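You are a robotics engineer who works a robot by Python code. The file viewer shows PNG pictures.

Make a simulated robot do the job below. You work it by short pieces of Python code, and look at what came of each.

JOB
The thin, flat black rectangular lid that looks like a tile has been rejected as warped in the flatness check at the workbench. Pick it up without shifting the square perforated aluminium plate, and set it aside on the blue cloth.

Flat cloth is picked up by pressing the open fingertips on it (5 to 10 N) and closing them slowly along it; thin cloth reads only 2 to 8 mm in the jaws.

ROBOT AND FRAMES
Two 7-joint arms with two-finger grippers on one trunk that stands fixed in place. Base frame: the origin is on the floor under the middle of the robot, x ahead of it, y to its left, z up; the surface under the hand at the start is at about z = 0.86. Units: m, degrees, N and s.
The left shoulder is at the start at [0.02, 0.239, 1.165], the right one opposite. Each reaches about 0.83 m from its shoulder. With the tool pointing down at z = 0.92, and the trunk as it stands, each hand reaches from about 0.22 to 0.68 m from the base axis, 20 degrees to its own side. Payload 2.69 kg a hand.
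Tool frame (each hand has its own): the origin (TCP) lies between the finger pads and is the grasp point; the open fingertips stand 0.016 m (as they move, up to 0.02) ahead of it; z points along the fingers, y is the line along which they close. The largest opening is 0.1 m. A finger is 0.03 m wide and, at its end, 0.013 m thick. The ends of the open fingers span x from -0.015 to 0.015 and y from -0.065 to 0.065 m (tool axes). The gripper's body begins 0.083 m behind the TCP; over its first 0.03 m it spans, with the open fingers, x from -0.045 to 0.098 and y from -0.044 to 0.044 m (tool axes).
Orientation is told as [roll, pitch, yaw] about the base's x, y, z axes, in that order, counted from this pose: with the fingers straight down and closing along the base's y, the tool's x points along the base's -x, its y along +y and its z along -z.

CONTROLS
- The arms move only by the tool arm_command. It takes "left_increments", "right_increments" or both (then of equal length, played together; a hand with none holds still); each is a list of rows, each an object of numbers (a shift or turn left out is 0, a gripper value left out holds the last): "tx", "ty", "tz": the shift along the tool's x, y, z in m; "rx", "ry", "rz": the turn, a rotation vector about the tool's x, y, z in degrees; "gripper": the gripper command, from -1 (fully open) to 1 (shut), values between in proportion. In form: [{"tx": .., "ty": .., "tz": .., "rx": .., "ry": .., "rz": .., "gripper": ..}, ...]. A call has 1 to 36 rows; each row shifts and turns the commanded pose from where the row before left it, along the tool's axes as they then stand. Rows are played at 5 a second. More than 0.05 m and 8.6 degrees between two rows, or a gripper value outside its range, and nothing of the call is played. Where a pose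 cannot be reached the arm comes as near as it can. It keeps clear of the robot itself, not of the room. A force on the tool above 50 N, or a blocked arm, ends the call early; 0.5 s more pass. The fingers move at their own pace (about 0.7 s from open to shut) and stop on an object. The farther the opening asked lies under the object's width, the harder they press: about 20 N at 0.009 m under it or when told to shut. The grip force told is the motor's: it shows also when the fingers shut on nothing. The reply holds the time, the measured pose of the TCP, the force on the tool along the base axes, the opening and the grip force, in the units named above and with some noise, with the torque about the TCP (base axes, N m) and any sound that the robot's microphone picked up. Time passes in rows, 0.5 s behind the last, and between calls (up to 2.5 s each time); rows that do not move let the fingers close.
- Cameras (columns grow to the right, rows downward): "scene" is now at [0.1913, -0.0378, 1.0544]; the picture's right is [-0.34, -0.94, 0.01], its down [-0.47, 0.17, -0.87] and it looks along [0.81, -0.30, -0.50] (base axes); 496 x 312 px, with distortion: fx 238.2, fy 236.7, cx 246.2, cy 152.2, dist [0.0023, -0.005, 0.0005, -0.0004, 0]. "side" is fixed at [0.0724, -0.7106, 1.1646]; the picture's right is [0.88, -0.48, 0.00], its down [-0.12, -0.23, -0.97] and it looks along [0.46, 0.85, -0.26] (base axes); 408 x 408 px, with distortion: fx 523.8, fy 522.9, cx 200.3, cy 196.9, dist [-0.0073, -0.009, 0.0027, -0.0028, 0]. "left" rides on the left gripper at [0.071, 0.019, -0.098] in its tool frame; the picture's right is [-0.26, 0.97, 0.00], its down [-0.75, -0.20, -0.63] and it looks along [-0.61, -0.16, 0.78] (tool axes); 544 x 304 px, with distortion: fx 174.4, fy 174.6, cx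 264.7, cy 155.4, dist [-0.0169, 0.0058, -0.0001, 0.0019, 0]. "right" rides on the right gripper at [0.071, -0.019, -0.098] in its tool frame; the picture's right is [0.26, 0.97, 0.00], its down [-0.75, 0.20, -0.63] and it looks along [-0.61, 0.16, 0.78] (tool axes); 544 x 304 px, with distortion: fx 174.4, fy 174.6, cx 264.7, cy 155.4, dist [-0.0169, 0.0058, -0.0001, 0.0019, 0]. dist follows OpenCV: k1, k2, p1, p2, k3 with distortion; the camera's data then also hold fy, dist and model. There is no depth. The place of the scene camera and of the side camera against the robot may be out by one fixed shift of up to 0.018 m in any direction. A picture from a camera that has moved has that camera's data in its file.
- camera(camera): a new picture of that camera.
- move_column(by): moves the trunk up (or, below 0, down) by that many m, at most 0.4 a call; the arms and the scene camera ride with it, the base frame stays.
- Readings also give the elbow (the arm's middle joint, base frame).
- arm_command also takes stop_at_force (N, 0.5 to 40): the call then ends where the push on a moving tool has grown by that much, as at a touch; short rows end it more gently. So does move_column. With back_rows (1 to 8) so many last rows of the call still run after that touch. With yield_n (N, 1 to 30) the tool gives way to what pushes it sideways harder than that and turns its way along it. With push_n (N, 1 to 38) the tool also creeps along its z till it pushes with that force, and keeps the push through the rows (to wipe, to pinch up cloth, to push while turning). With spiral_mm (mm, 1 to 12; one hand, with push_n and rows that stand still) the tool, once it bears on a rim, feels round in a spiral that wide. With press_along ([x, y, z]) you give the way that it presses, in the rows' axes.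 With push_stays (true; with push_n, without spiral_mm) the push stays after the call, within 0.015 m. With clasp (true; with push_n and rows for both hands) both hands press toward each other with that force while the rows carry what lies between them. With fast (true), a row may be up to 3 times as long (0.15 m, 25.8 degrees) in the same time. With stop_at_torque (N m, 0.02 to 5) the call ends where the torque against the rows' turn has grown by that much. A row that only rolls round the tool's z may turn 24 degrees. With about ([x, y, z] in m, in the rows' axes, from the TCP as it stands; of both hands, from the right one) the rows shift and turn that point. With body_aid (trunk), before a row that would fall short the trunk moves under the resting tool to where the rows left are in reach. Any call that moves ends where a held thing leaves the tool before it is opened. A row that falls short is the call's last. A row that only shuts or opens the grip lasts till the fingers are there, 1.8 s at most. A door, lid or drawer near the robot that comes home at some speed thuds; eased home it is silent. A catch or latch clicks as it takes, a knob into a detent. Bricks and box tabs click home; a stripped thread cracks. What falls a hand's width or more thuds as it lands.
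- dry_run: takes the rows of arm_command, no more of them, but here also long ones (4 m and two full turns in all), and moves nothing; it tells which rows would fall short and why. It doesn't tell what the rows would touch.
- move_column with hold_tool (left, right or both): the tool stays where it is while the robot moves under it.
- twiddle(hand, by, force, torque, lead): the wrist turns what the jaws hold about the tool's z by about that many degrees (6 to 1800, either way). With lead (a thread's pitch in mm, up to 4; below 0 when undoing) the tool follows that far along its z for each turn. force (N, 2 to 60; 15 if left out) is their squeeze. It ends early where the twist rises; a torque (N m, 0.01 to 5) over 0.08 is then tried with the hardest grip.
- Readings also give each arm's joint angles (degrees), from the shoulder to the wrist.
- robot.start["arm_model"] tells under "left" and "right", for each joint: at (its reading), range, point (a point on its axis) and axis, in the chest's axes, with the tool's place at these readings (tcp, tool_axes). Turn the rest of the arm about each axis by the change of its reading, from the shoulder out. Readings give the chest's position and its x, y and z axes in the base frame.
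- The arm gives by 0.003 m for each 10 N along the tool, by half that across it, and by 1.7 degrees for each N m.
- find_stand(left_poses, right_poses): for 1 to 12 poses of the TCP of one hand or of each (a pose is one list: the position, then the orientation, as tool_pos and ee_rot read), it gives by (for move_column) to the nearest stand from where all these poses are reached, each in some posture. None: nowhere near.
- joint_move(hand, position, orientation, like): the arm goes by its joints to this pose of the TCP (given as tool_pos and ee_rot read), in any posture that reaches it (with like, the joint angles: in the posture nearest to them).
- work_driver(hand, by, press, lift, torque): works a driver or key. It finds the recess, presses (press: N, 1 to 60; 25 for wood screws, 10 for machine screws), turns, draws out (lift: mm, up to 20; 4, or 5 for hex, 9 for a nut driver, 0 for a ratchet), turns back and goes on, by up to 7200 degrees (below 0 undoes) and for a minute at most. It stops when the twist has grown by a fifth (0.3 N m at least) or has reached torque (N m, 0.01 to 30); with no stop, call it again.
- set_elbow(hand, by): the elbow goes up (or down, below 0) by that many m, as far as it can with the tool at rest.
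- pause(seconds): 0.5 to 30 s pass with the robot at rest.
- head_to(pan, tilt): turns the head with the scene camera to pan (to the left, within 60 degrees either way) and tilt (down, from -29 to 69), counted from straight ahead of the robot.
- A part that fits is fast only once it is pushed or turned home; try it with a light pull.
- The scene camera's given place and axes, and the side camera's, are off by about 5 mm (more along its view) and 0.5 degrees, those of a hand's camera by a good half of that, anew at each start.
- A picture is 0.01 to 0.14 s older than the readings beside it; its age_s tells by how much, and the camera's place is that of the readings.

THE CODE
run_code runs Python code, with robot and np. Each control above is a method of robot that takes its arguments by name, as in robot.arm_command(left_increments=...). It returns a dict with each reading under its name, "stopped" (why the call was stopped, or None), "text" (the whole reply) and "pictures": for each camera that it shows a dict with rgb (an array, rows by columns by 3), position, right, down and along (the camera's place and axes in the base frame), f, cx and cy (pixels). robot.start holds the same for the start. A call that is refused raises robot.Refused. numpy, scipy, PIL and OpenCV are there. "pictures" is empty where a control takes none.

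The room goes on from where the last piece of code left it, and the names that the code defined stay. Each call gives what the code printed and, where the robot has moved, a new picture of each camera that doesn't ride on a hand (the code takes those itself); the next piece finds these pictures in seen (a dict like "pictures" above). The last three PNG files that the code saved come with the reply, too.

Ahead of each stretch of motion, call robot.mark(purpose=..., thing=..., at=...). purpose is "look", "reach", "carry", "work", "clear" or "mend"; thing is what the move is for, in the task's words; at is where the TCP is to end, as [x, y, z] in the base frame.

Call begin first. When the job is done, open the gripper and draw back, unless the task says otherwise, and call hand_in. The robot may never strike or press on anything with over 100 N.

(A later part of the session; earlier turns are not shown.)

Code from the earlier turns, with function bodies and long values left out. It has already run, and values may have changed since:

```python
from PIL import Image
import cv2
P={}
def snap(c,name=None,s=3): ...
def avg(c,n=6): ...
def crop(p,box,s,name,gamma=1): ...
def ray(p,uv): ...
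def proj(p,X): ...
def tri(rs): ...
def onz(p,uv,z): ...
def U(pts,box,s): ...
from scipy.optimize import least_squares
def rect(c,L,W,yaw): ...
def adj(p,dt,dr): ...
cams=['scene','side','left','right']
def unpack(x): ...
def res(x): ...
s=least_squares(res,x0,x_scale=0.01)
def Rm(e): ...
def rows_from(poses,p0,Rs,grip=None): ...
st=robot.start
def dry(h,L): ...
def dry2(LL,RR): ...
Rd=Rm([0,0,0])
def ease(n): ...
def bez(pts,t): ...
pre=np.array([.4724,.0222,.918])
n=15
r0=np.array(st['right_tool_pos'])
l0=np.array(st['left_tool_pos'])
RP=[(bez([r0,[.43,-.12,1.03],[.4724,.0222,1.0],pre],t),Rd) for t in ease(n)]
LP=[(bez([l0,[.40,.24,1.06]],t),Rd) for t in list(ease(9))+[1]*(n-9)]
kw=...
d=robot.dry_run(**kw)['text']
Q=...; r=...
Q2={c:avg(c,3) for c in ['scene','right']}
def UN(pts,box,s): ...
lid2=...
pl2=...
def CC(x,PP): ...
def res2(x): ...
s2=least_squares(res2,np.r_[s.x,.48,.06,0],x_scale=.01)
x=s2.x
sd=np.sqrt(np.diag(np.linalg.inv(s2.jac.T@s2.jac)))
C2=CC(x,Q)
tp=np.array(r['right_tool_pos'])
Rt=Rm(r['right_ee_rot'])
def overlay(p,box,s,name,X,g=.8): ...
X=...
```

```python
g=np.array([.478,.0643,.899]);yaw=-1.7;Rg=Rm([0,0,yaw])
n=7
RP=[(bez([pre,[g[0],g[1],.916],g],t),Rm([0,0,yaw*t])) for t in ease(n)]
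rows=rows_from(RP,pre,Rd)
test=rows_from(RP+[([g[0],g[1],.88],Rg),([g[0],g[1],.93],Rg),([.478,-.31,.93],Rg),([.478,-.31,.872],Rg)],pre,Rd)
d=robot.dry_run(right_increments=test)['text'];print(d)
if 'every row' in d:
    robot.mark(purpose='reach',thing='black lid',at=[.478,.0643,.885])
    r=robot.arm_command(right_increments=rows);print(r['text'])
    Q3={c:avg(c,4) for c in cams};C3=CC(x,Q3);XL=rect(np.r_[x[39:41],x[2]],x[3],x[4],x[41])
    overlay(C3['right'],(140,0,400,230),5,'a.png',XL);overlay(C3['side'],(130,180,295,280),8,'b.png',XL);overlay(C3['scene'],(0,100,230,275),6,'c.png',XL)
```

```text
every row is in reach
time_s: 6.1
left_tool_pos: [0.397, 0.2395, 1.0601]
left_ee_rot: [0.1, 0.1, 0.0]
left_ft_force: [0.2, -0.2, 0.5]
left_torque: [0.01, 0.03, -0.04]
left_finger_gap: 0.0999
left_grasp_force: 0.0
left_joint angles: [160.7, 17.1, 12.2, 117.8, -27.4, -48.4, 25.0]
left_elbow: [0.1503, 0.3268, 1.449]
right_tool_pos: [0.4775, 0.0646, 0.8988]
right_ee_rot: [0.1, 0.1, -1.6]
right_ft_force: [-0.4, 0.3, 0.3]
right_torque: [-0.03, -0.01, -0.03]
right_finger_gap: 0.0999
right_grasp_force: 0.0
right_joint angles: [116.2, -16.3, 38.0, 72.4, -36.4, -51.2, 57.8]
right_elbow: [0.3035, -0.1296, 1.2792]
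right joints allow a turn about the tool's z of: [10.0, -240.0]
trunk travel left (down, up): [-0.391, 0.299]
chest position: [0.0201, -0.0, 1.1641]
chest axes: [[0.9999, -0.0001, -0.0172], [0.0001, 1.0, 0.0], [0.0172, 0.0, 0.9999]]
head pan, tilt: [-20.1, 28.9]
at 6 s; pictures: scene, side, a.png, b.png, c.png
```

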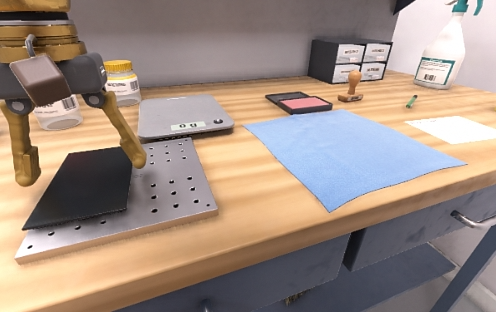

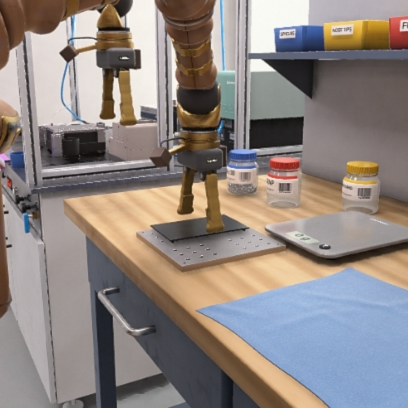

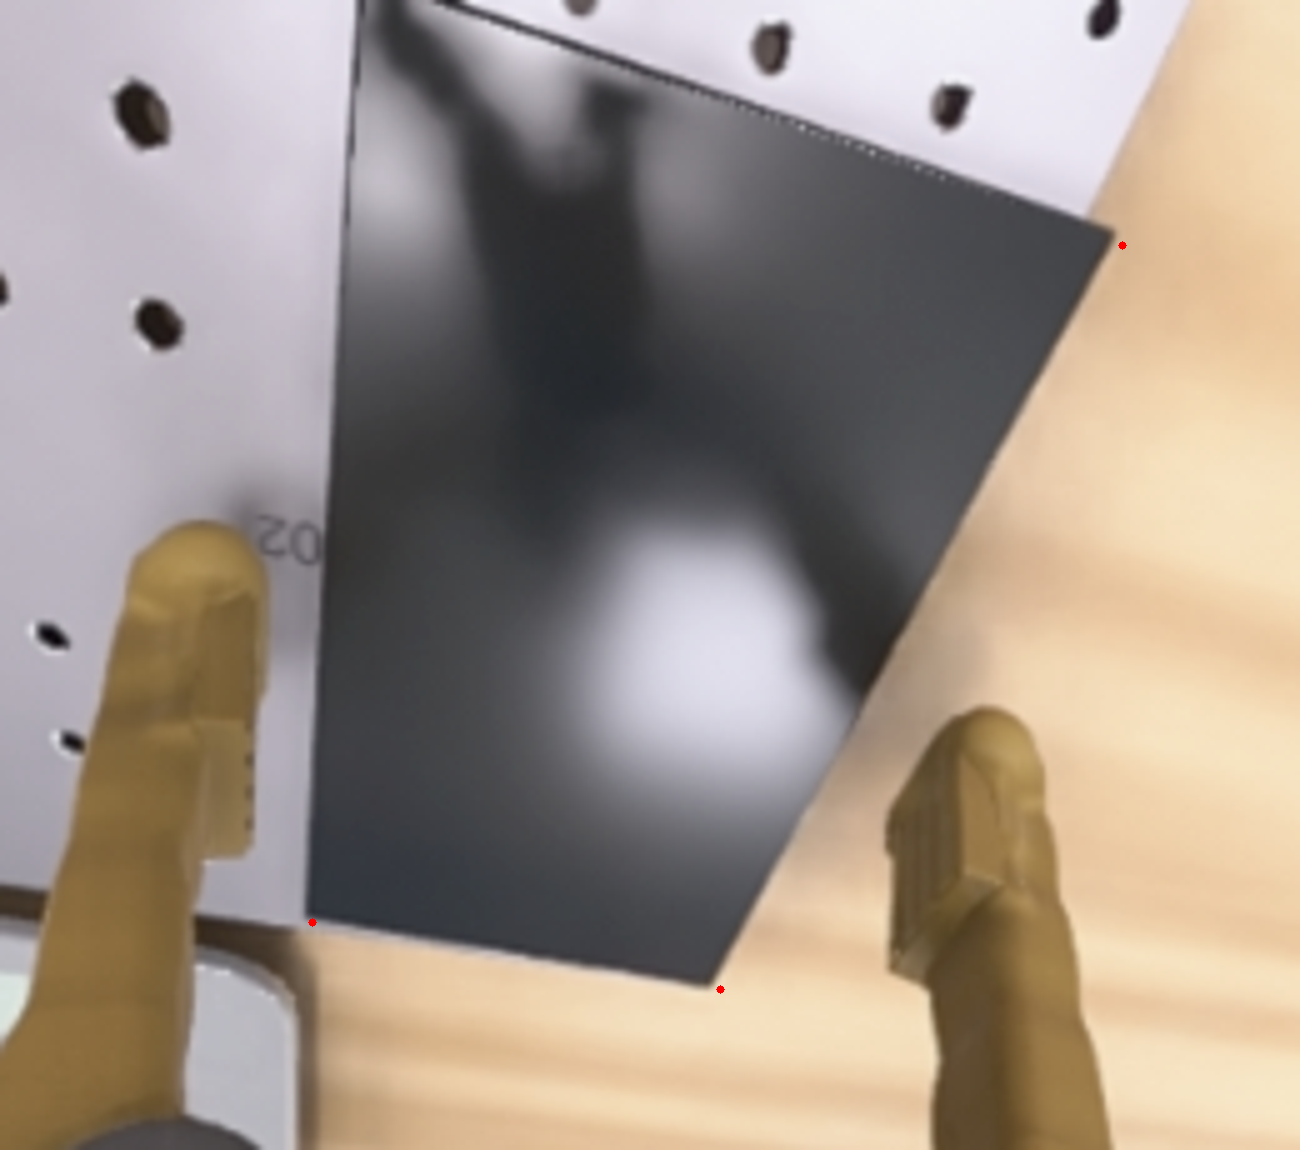

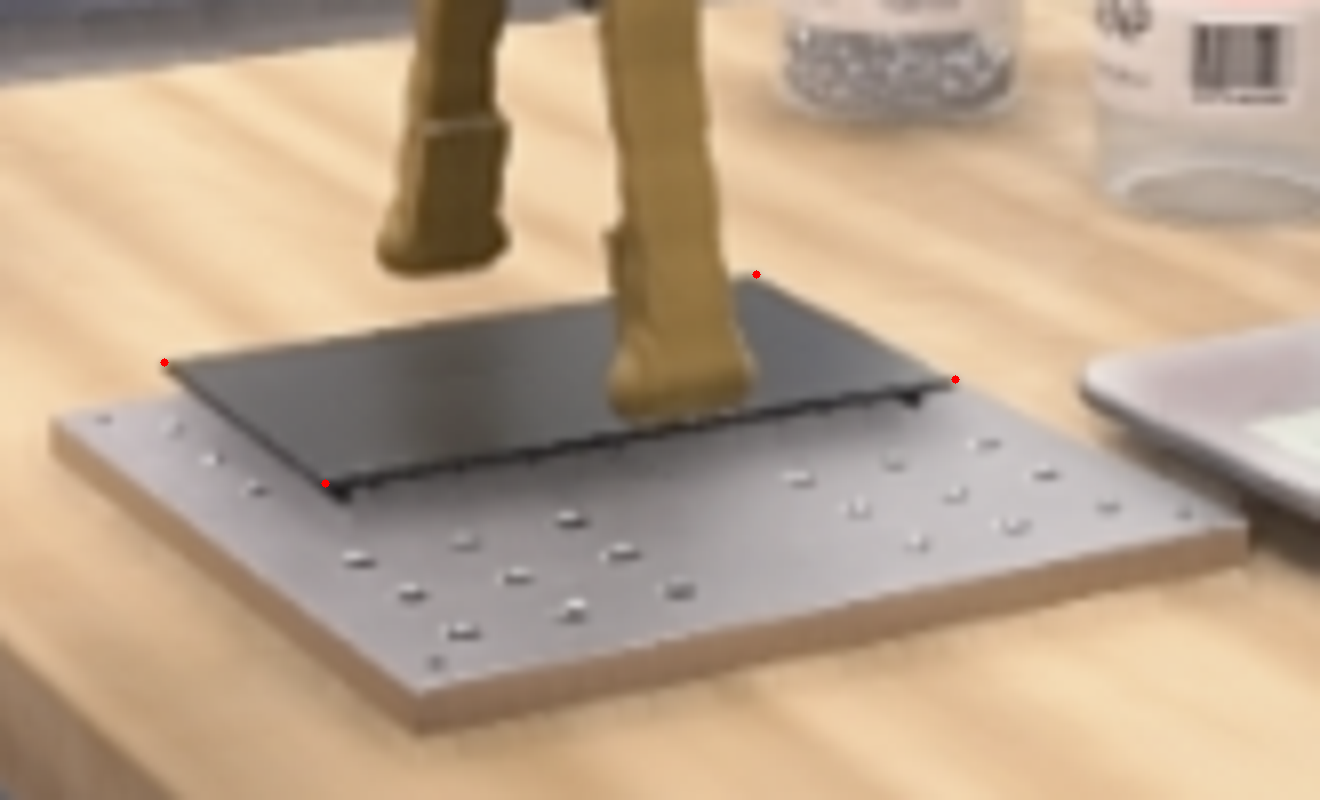

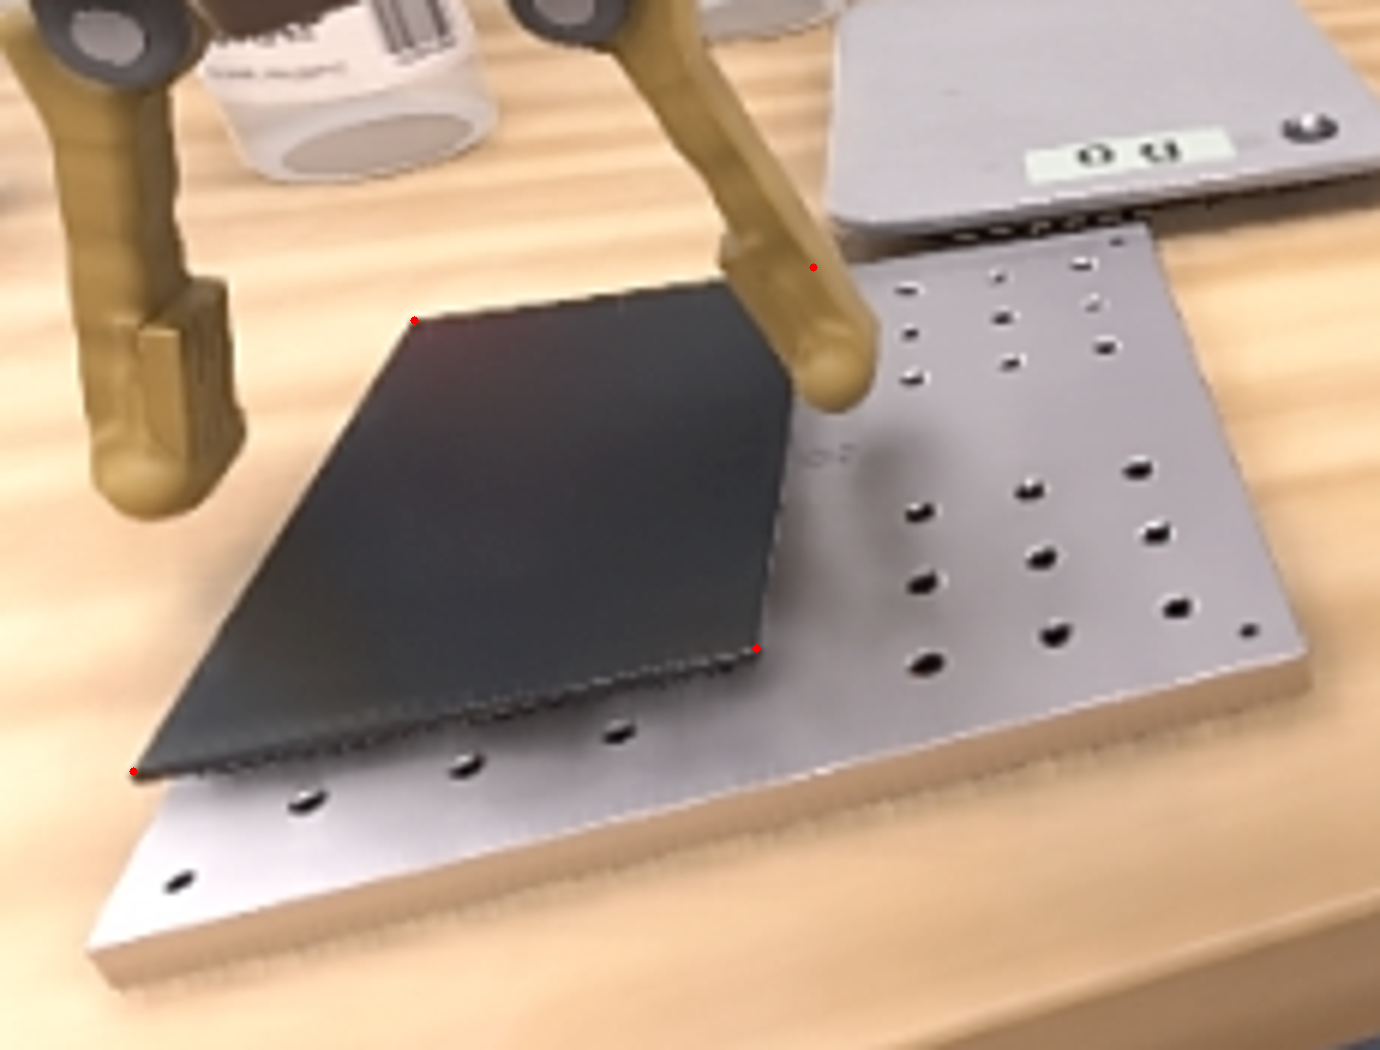

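```python
rows=[{'tz':.004,'ty':-.0004},{'tz':.004,'ty':-.0004},{'tz':.003}]+[{'tz':.001}]*8
r=robot.arm_command(right_increments=rows,stop_at_force=2.0)
def show(r): print({k:v for k,v in r.items() if k.startswith('right_') and 'joint' not in k or k in('stopped','time_s') or 'sound' in k})
print(r['text'])
Q4={c:avg(c,4) for c in cams}
crop(Q4['right'],(140,0,400,230),5,'a.png',.8);crop(Q4['side'],(130,180,295,280),8,'b.png',.8);crop(Q4['scene'],(0,120,170,240),9,'c.png',.8)
```

```text
time_s: 8.2
left_tool_pos: [0.3972, 0.239, 1.0587]
left_ee_rot: [0.1, 0.1, 0.0]
left_ft_force: [0.5, 0.1, 0.1]
left_torque: [0.03, 0.0, 0.02]
left_finger_gap: 0.0999
left_grasp_force: 0.2
left_joint angles: [160.7, 17.0, 12.2, 117.9, -27.4, -48.2, 25.1]
left_elbow: [0.1503, 0.3268, 1.449]
right_tool_pos: [0.4768, 0.0631, 0.8865]
right_ee_rot: [0.0, 0.1, -1.6]
right_ft_force: [0.7, 0.2, 0.6]
right_torque: [-0.05, 0.01, -0.03]
right_finger_gap: 0.0999
right_grasp_force: 0.0
right_joint angles: [114.9, -16.8, 37.0, 72.1, -36.6, -50.0, 57.8]
right_elbow: [0.3055, -0.1318, 1.2727]
right joints allow a turn about the tool's z of: [10.0, -240.0]
trunk travel left (down, up): [-0.391, 0.299]
chest position: [0.0201, -0.0, 1.1641]
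chest axes: [[0.9999, -0.0001, -0.0172], [0.0001, 1.0, 0.0], [0.0172, 0.0, 0.9999]]
head pan, tilt: [-20.1, 28.9]
stopped in row 8 (right hand): the force on the tool changed by as much as was asked; the commanded pose now lies on the row's line, as far along as the tool got
at 8 s; pictures: scene, side, a.png, b.png, c.png
```

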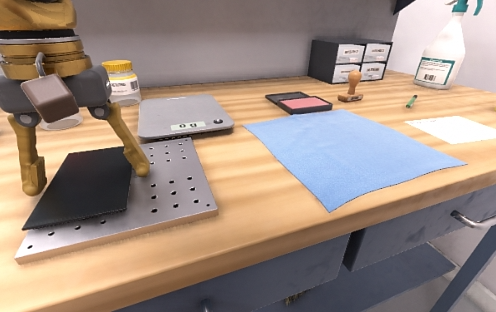

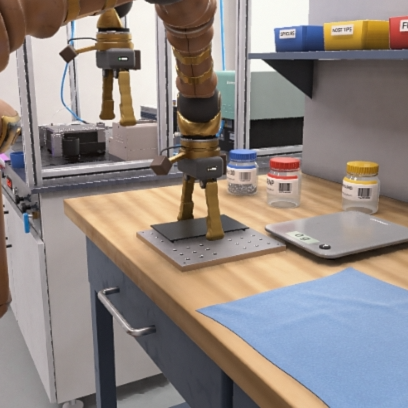

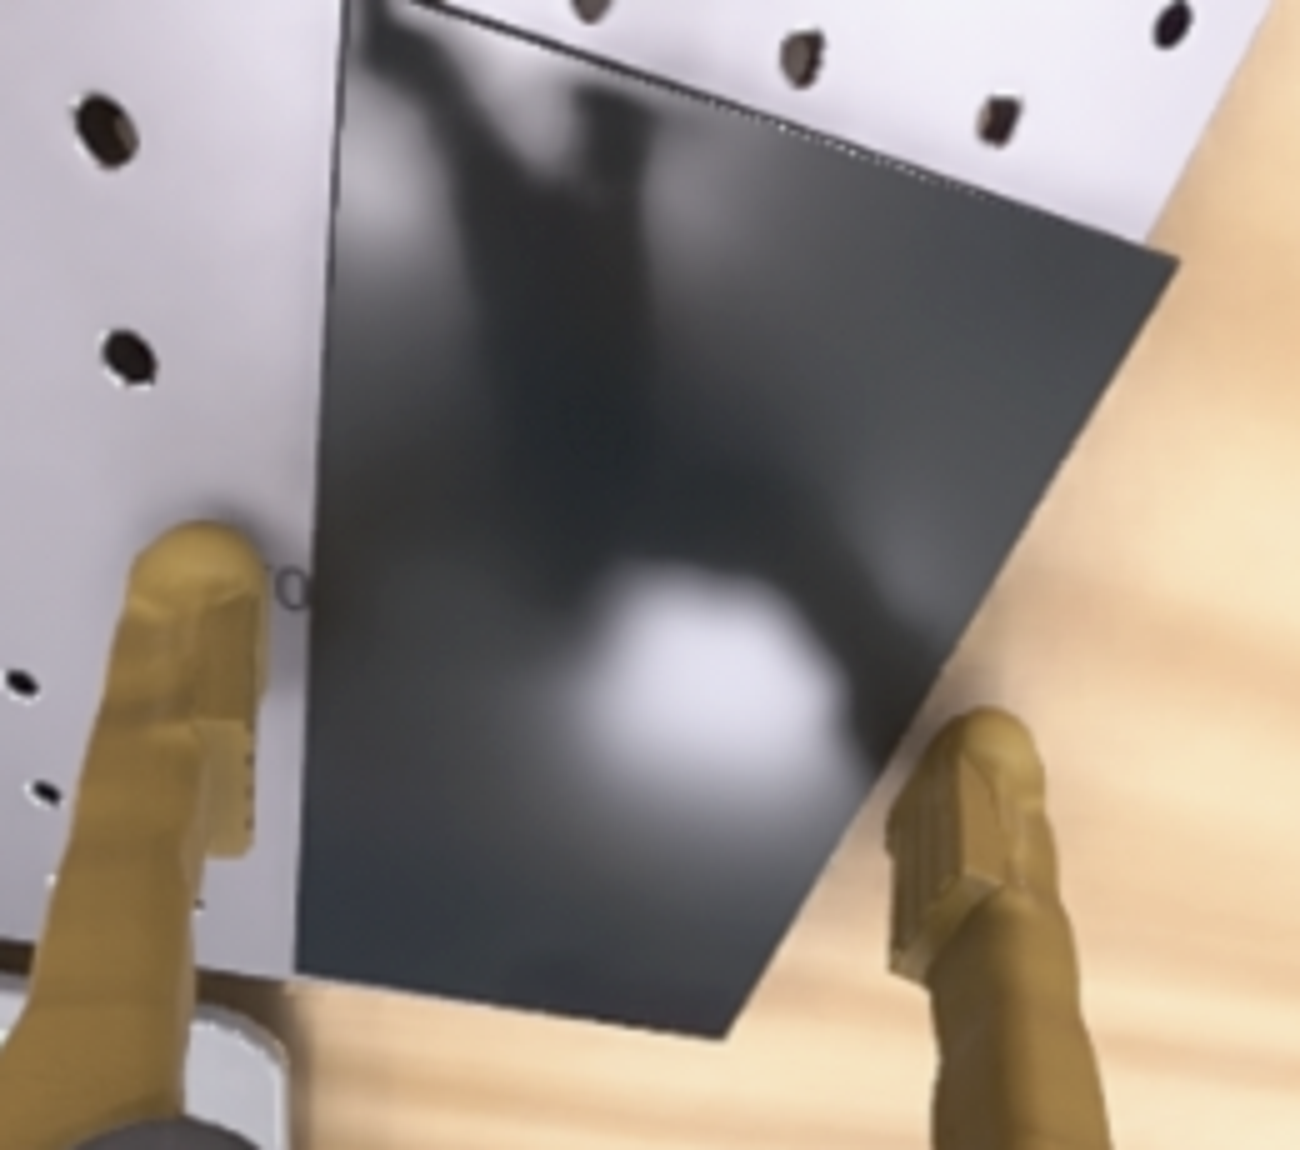

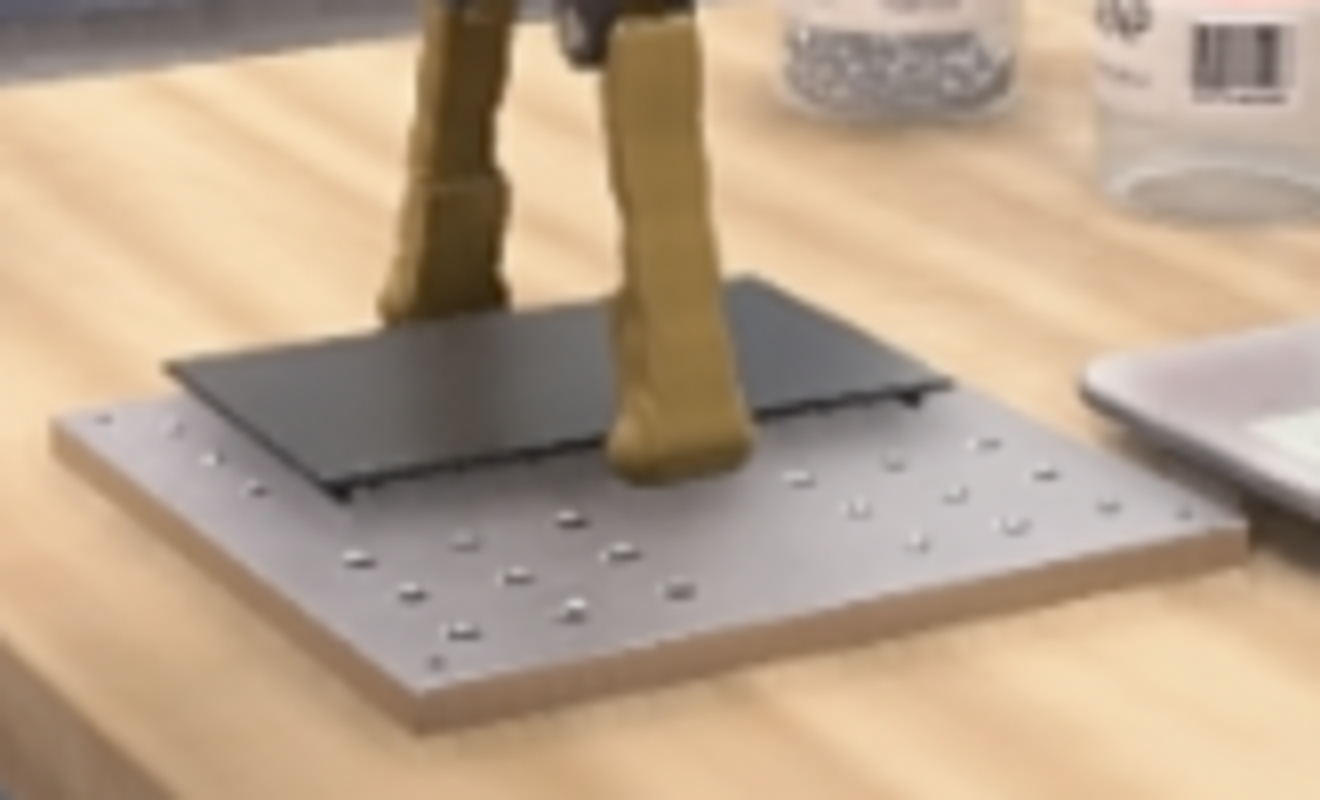

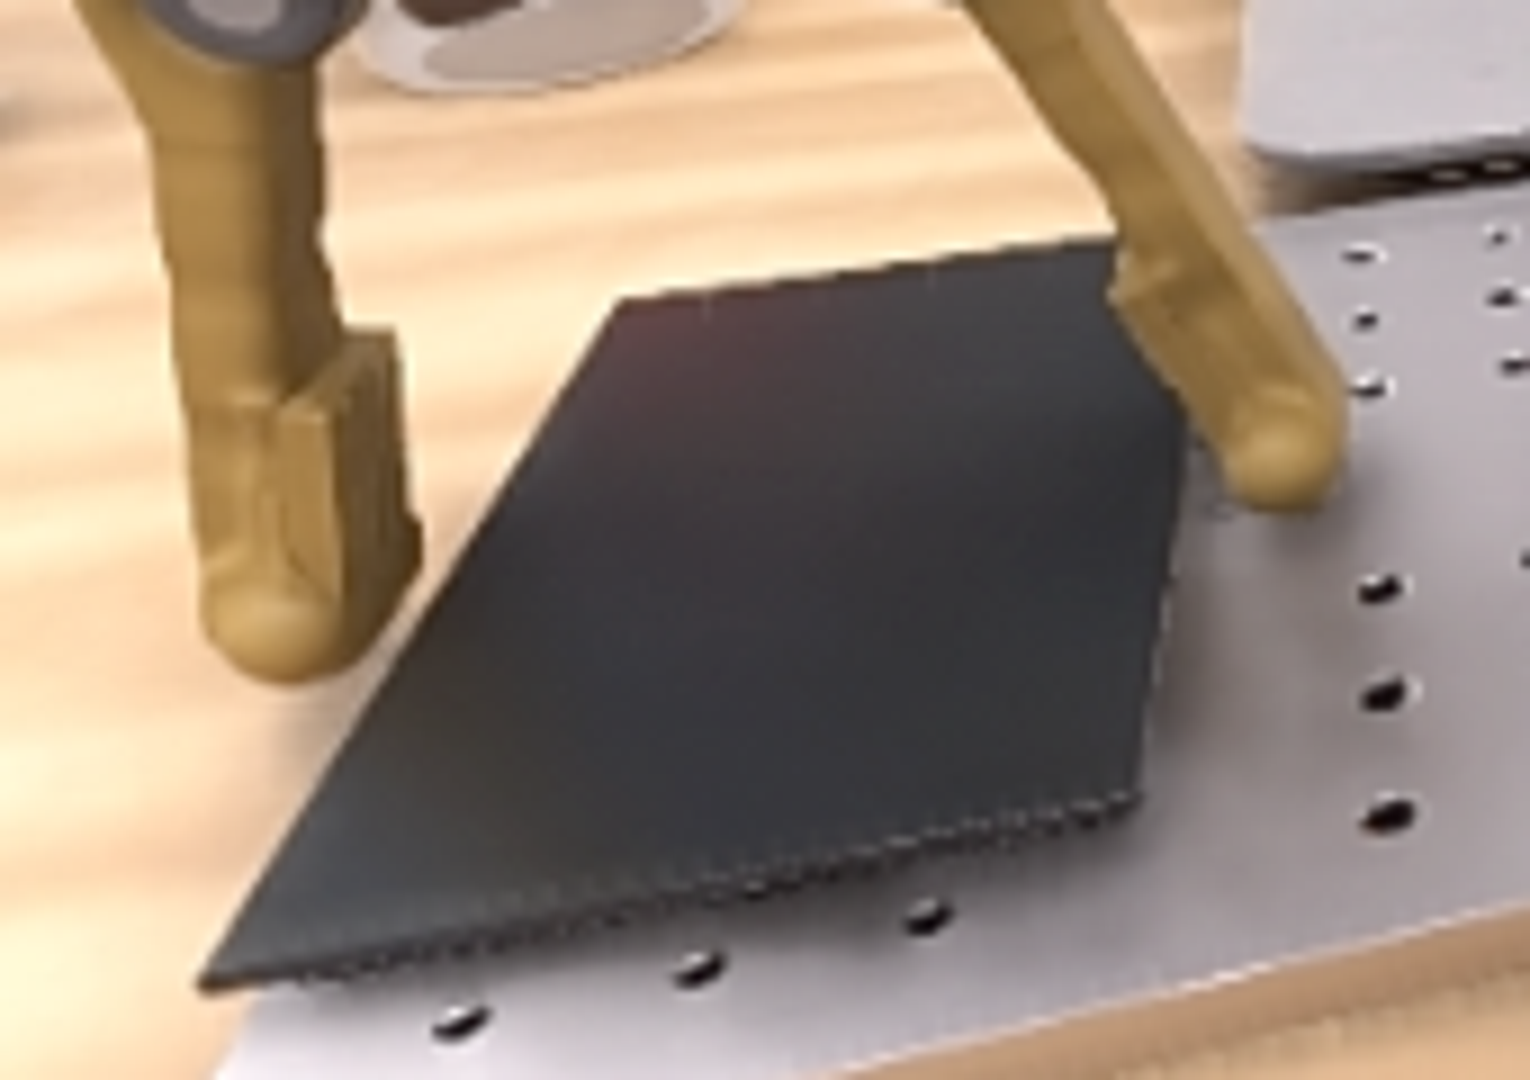

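```python
C4=CC(x,Q4)
print([robot.camera(camera='right')['pictures']['right']['position'] for i in range(4)],Q4['right']['position'])
for a,b in(((277,620),(1017,455)),((1277,462),(538,355))):
    o,d=ray(C2['scene'],U([a],(0,120),9)[0])
    Xf,e=tri([(o,d),ray(C4['right'],U([b],(0,0),3)[0])]);print(Xf,e)
print('right roll, scene+side',tri([ray(C2['scene'],U([(1277,462)],(0,120),9)[0]),ray(C2['side'],U([(640,452)],(130,180),8)[0])]))
print('radius',33/8/523.8*np.linalg.norm(Xf-C2['side']['position']))
print('plate top',x[8],'lid top',x[2],'lid y at x=.47',x[40]+(.47-x[39])*x[41])
```

```text
[array([0.4055, 0.0454, 0.9848]), array([0.4055, 0.0454, 0.9848]), array([0.4055, 0.0454, 0.9848]), array([0.4055, 0.0454, 0.9848])] [0.4055 0.0454 0.9848]
[0.47   0.1229 0.8806] [0.0014, 0.0014]
[0.4663 0.0069 0.8819] [0.0014, 0.0014]
right roll, scene+side (array([0.4682, 0.0082, 0.8787]), [0.0008, 0.0008])
radius 0.006740857863056199
plate top 0.8696572027465282 lid top 0.8776952482275945 lid y at x=.47 0.06509100414724009
at 8 s; pictures: none, as the robot has not moved
```

```python
r=robot.arm_command(right_increments=[{'tz':-.0005,'gripper':-.93},{'tz':-.0003,'gripper':-.86},{'gripper':-.79},{},{},{}])
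show(r)
Q5={c:avg(c,4) for c in cams}
crop(Q5['right'],(140,0,400,230),5,'a.png',.8);crop(Q5['side'],(130,180,295,280),8,'b.png',.8);crop(Q5['scene'],(0,120,170,240),9,'c.png',.8)
```

```text
{'stopped': None, 'time_s': 9.9, 'right_tool_pos': [0.4784, 0.0648, 0.8865], 'right_ee_rot': [-0.2, 0.2, -1.7], 'right_ft_force': [1.7, 0.6, 1.2], 'right_mean force': [0.51, -0.68, 1.65], 'right_torque': [-0.07, 0.01, 0.01], 'right_finger_gap': 0.0896, 'right_grasp_force': 0.7, 'right_elbow': [0.3051, -0.1283, 1.2703]}
at 10 s; pictures: scene, side, a.png, b.png, c.png
```

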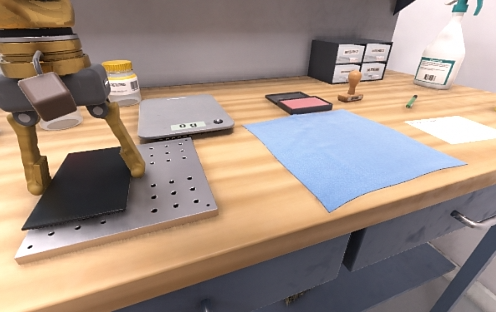

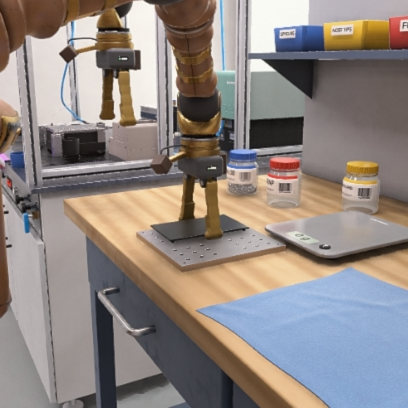

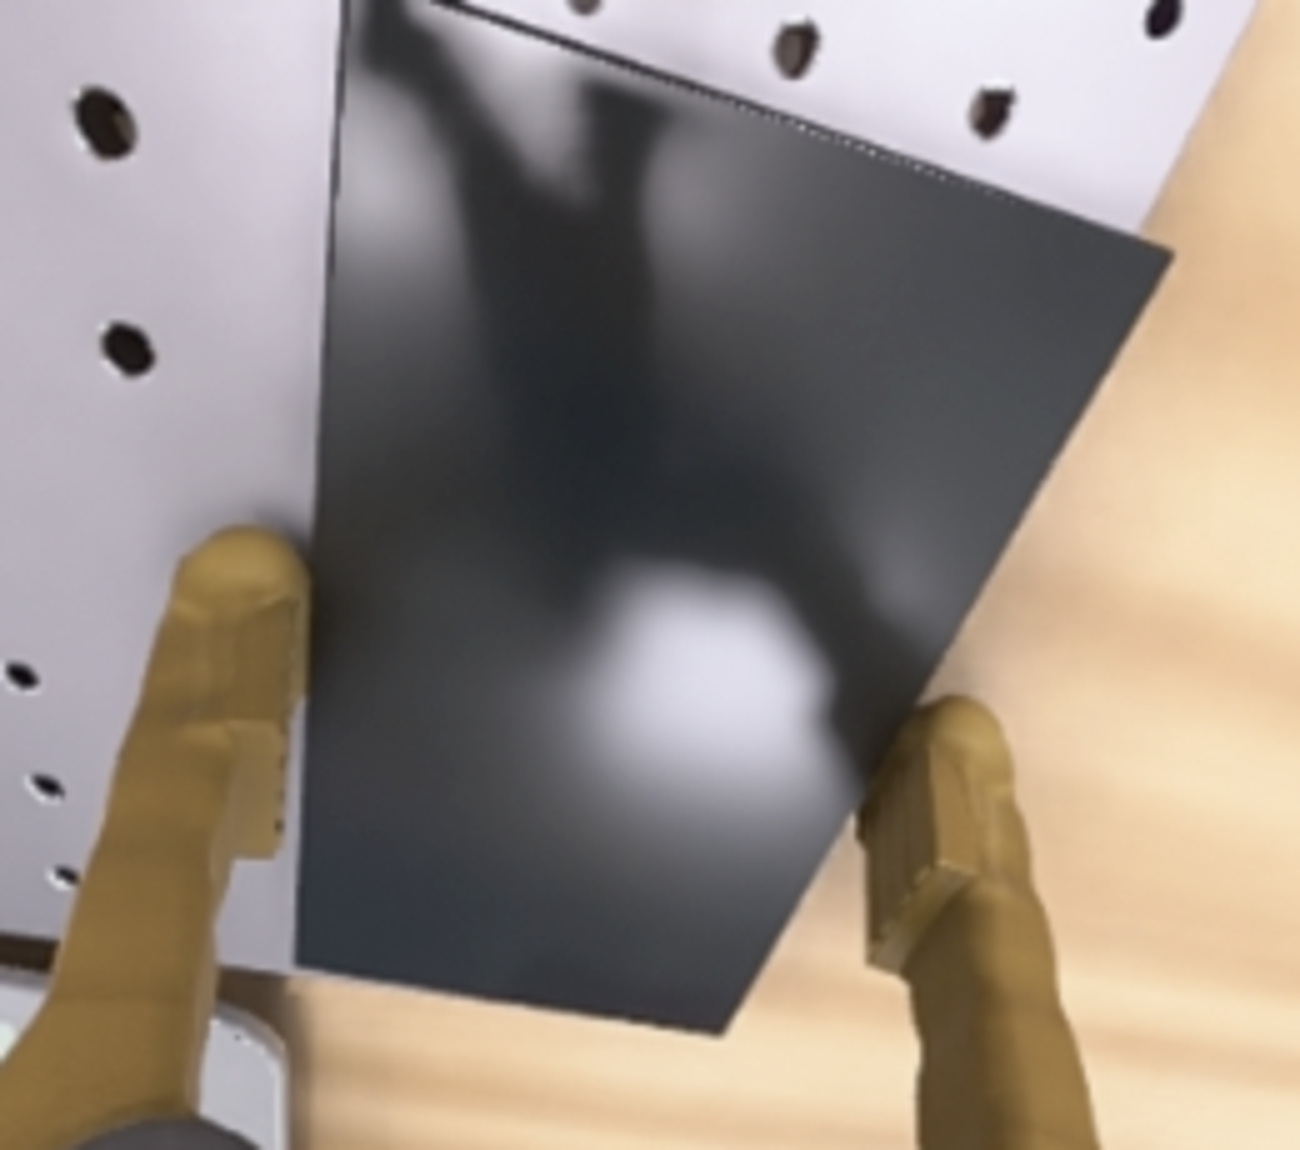

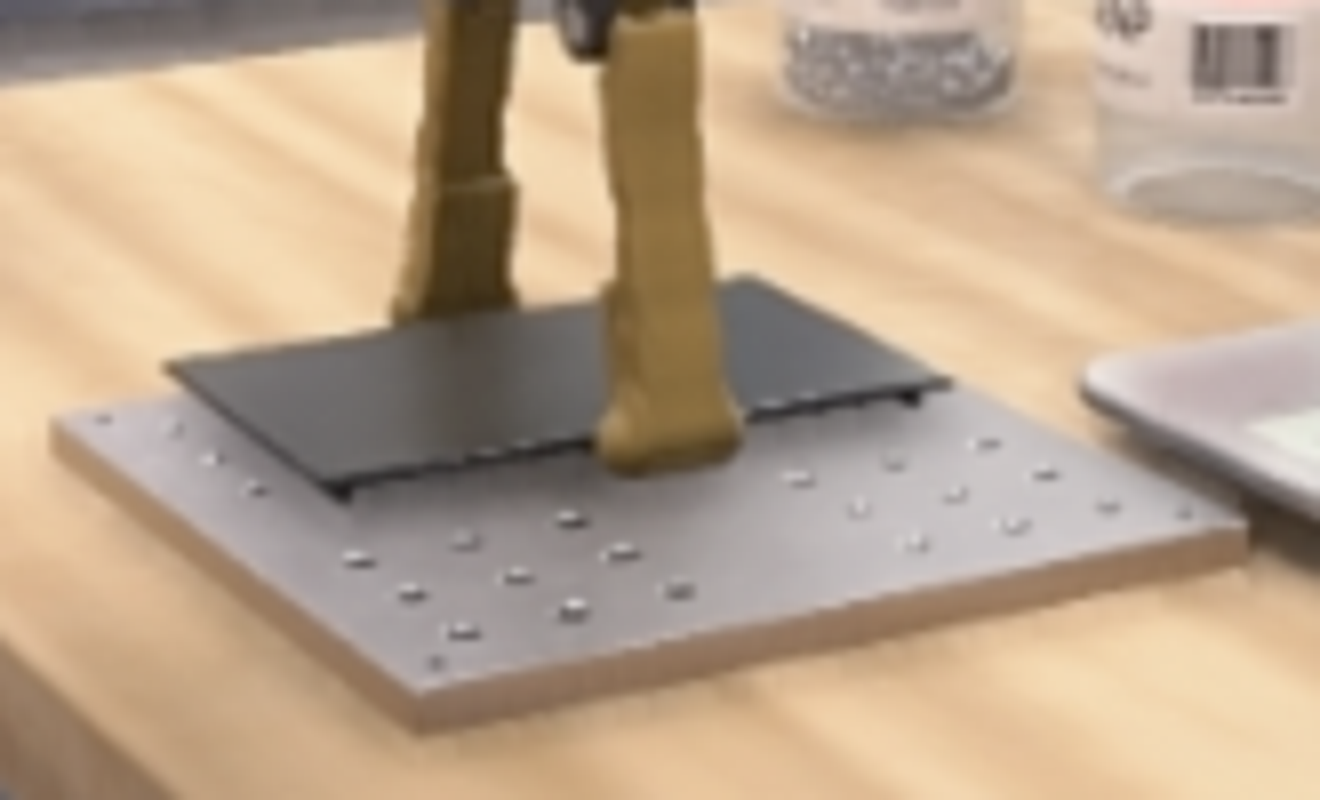

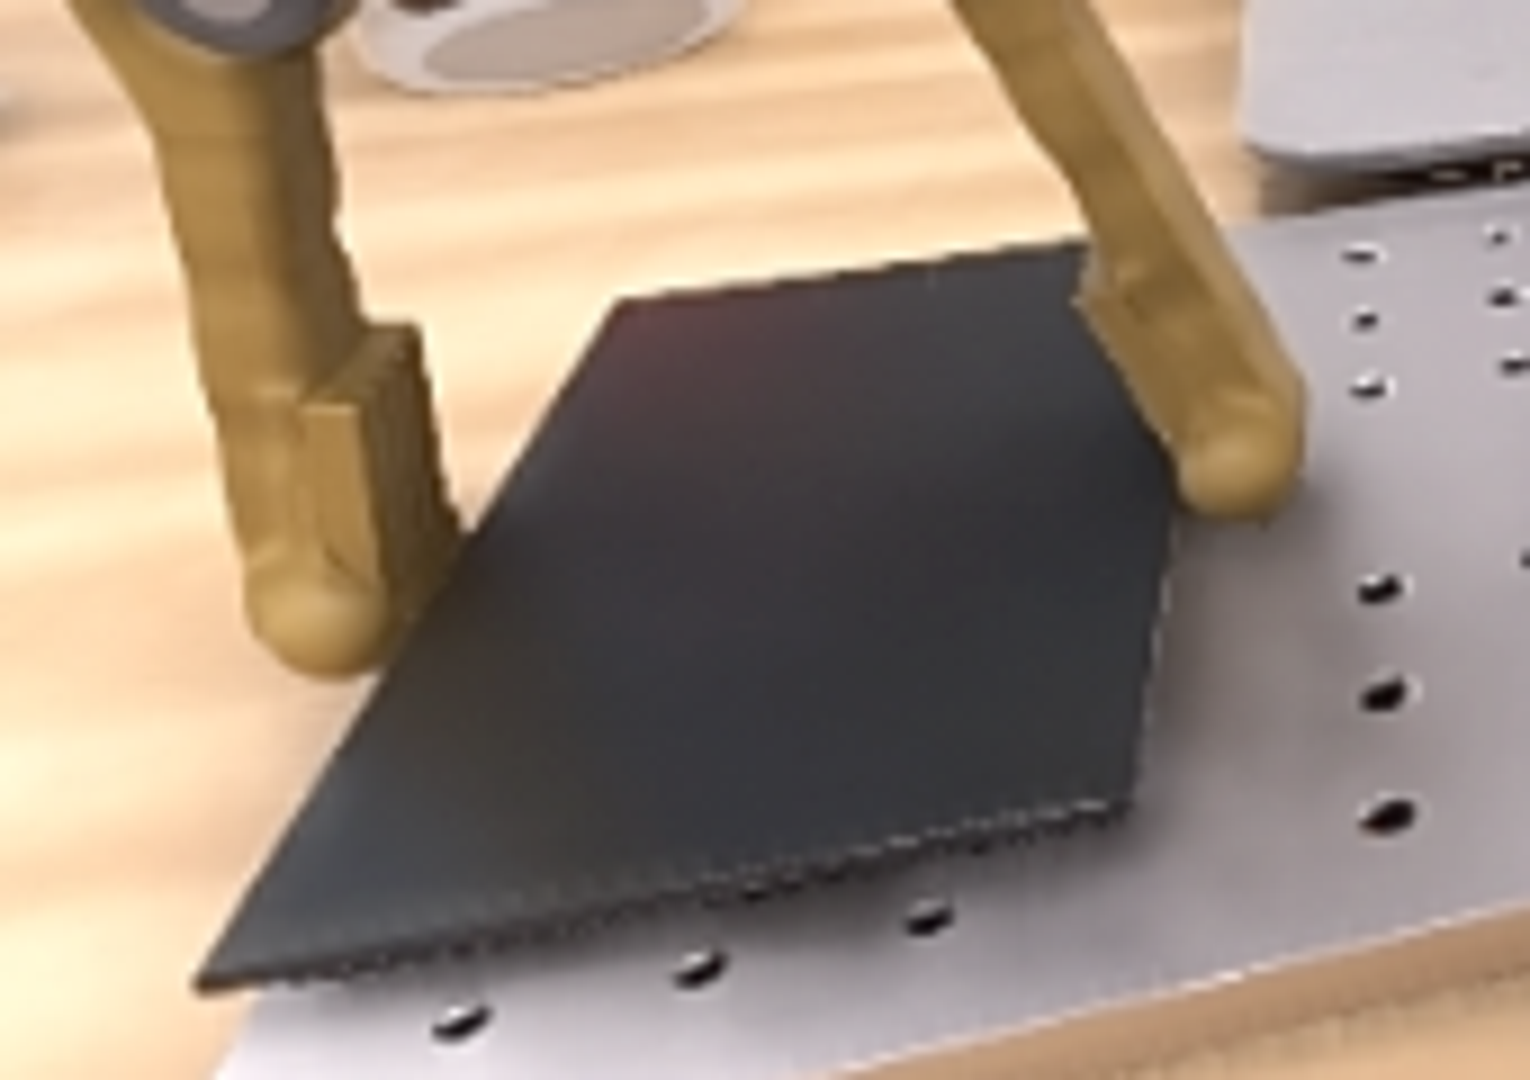

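```python
r=robot.arm_command(right_increments=[{'tz':-.0004,'gripper':-.72},{'gripper':-.65},{'gripper':-.58},{},{}])
show(r)
Q6={c:avg(c,4) for c in cams}
crop(Q6['right'],(140,0,400,230),5,'a.png',.8);crop(Q6['side'],(130,180,295,280),8,'b.png',.8);crop(Q6['scene'],(0,120,170,240),9,'c.png',.8)
```

```text
{'stopped': None, 'time_s': 11.1, 'right_tool_pos': [0.4787, 0.065, 0.8869], 'right_ee_rot': [-0.1, 0.2, -1.7], 'right_ft_force': [-0.8, -0.1, 0.6], 'right_mean force': [0.11, -0.54, 1.15], 'right_torque': [-0.05, -0.05, -0.03], 'right_finger_gap': 0.0886, 'right_grasp_force': 19.1, 'right_elbow': [0.3051, -0.1283, 1.2703]}
at 11 s; pictures: scene, side, a.png, b.png, c.png
```

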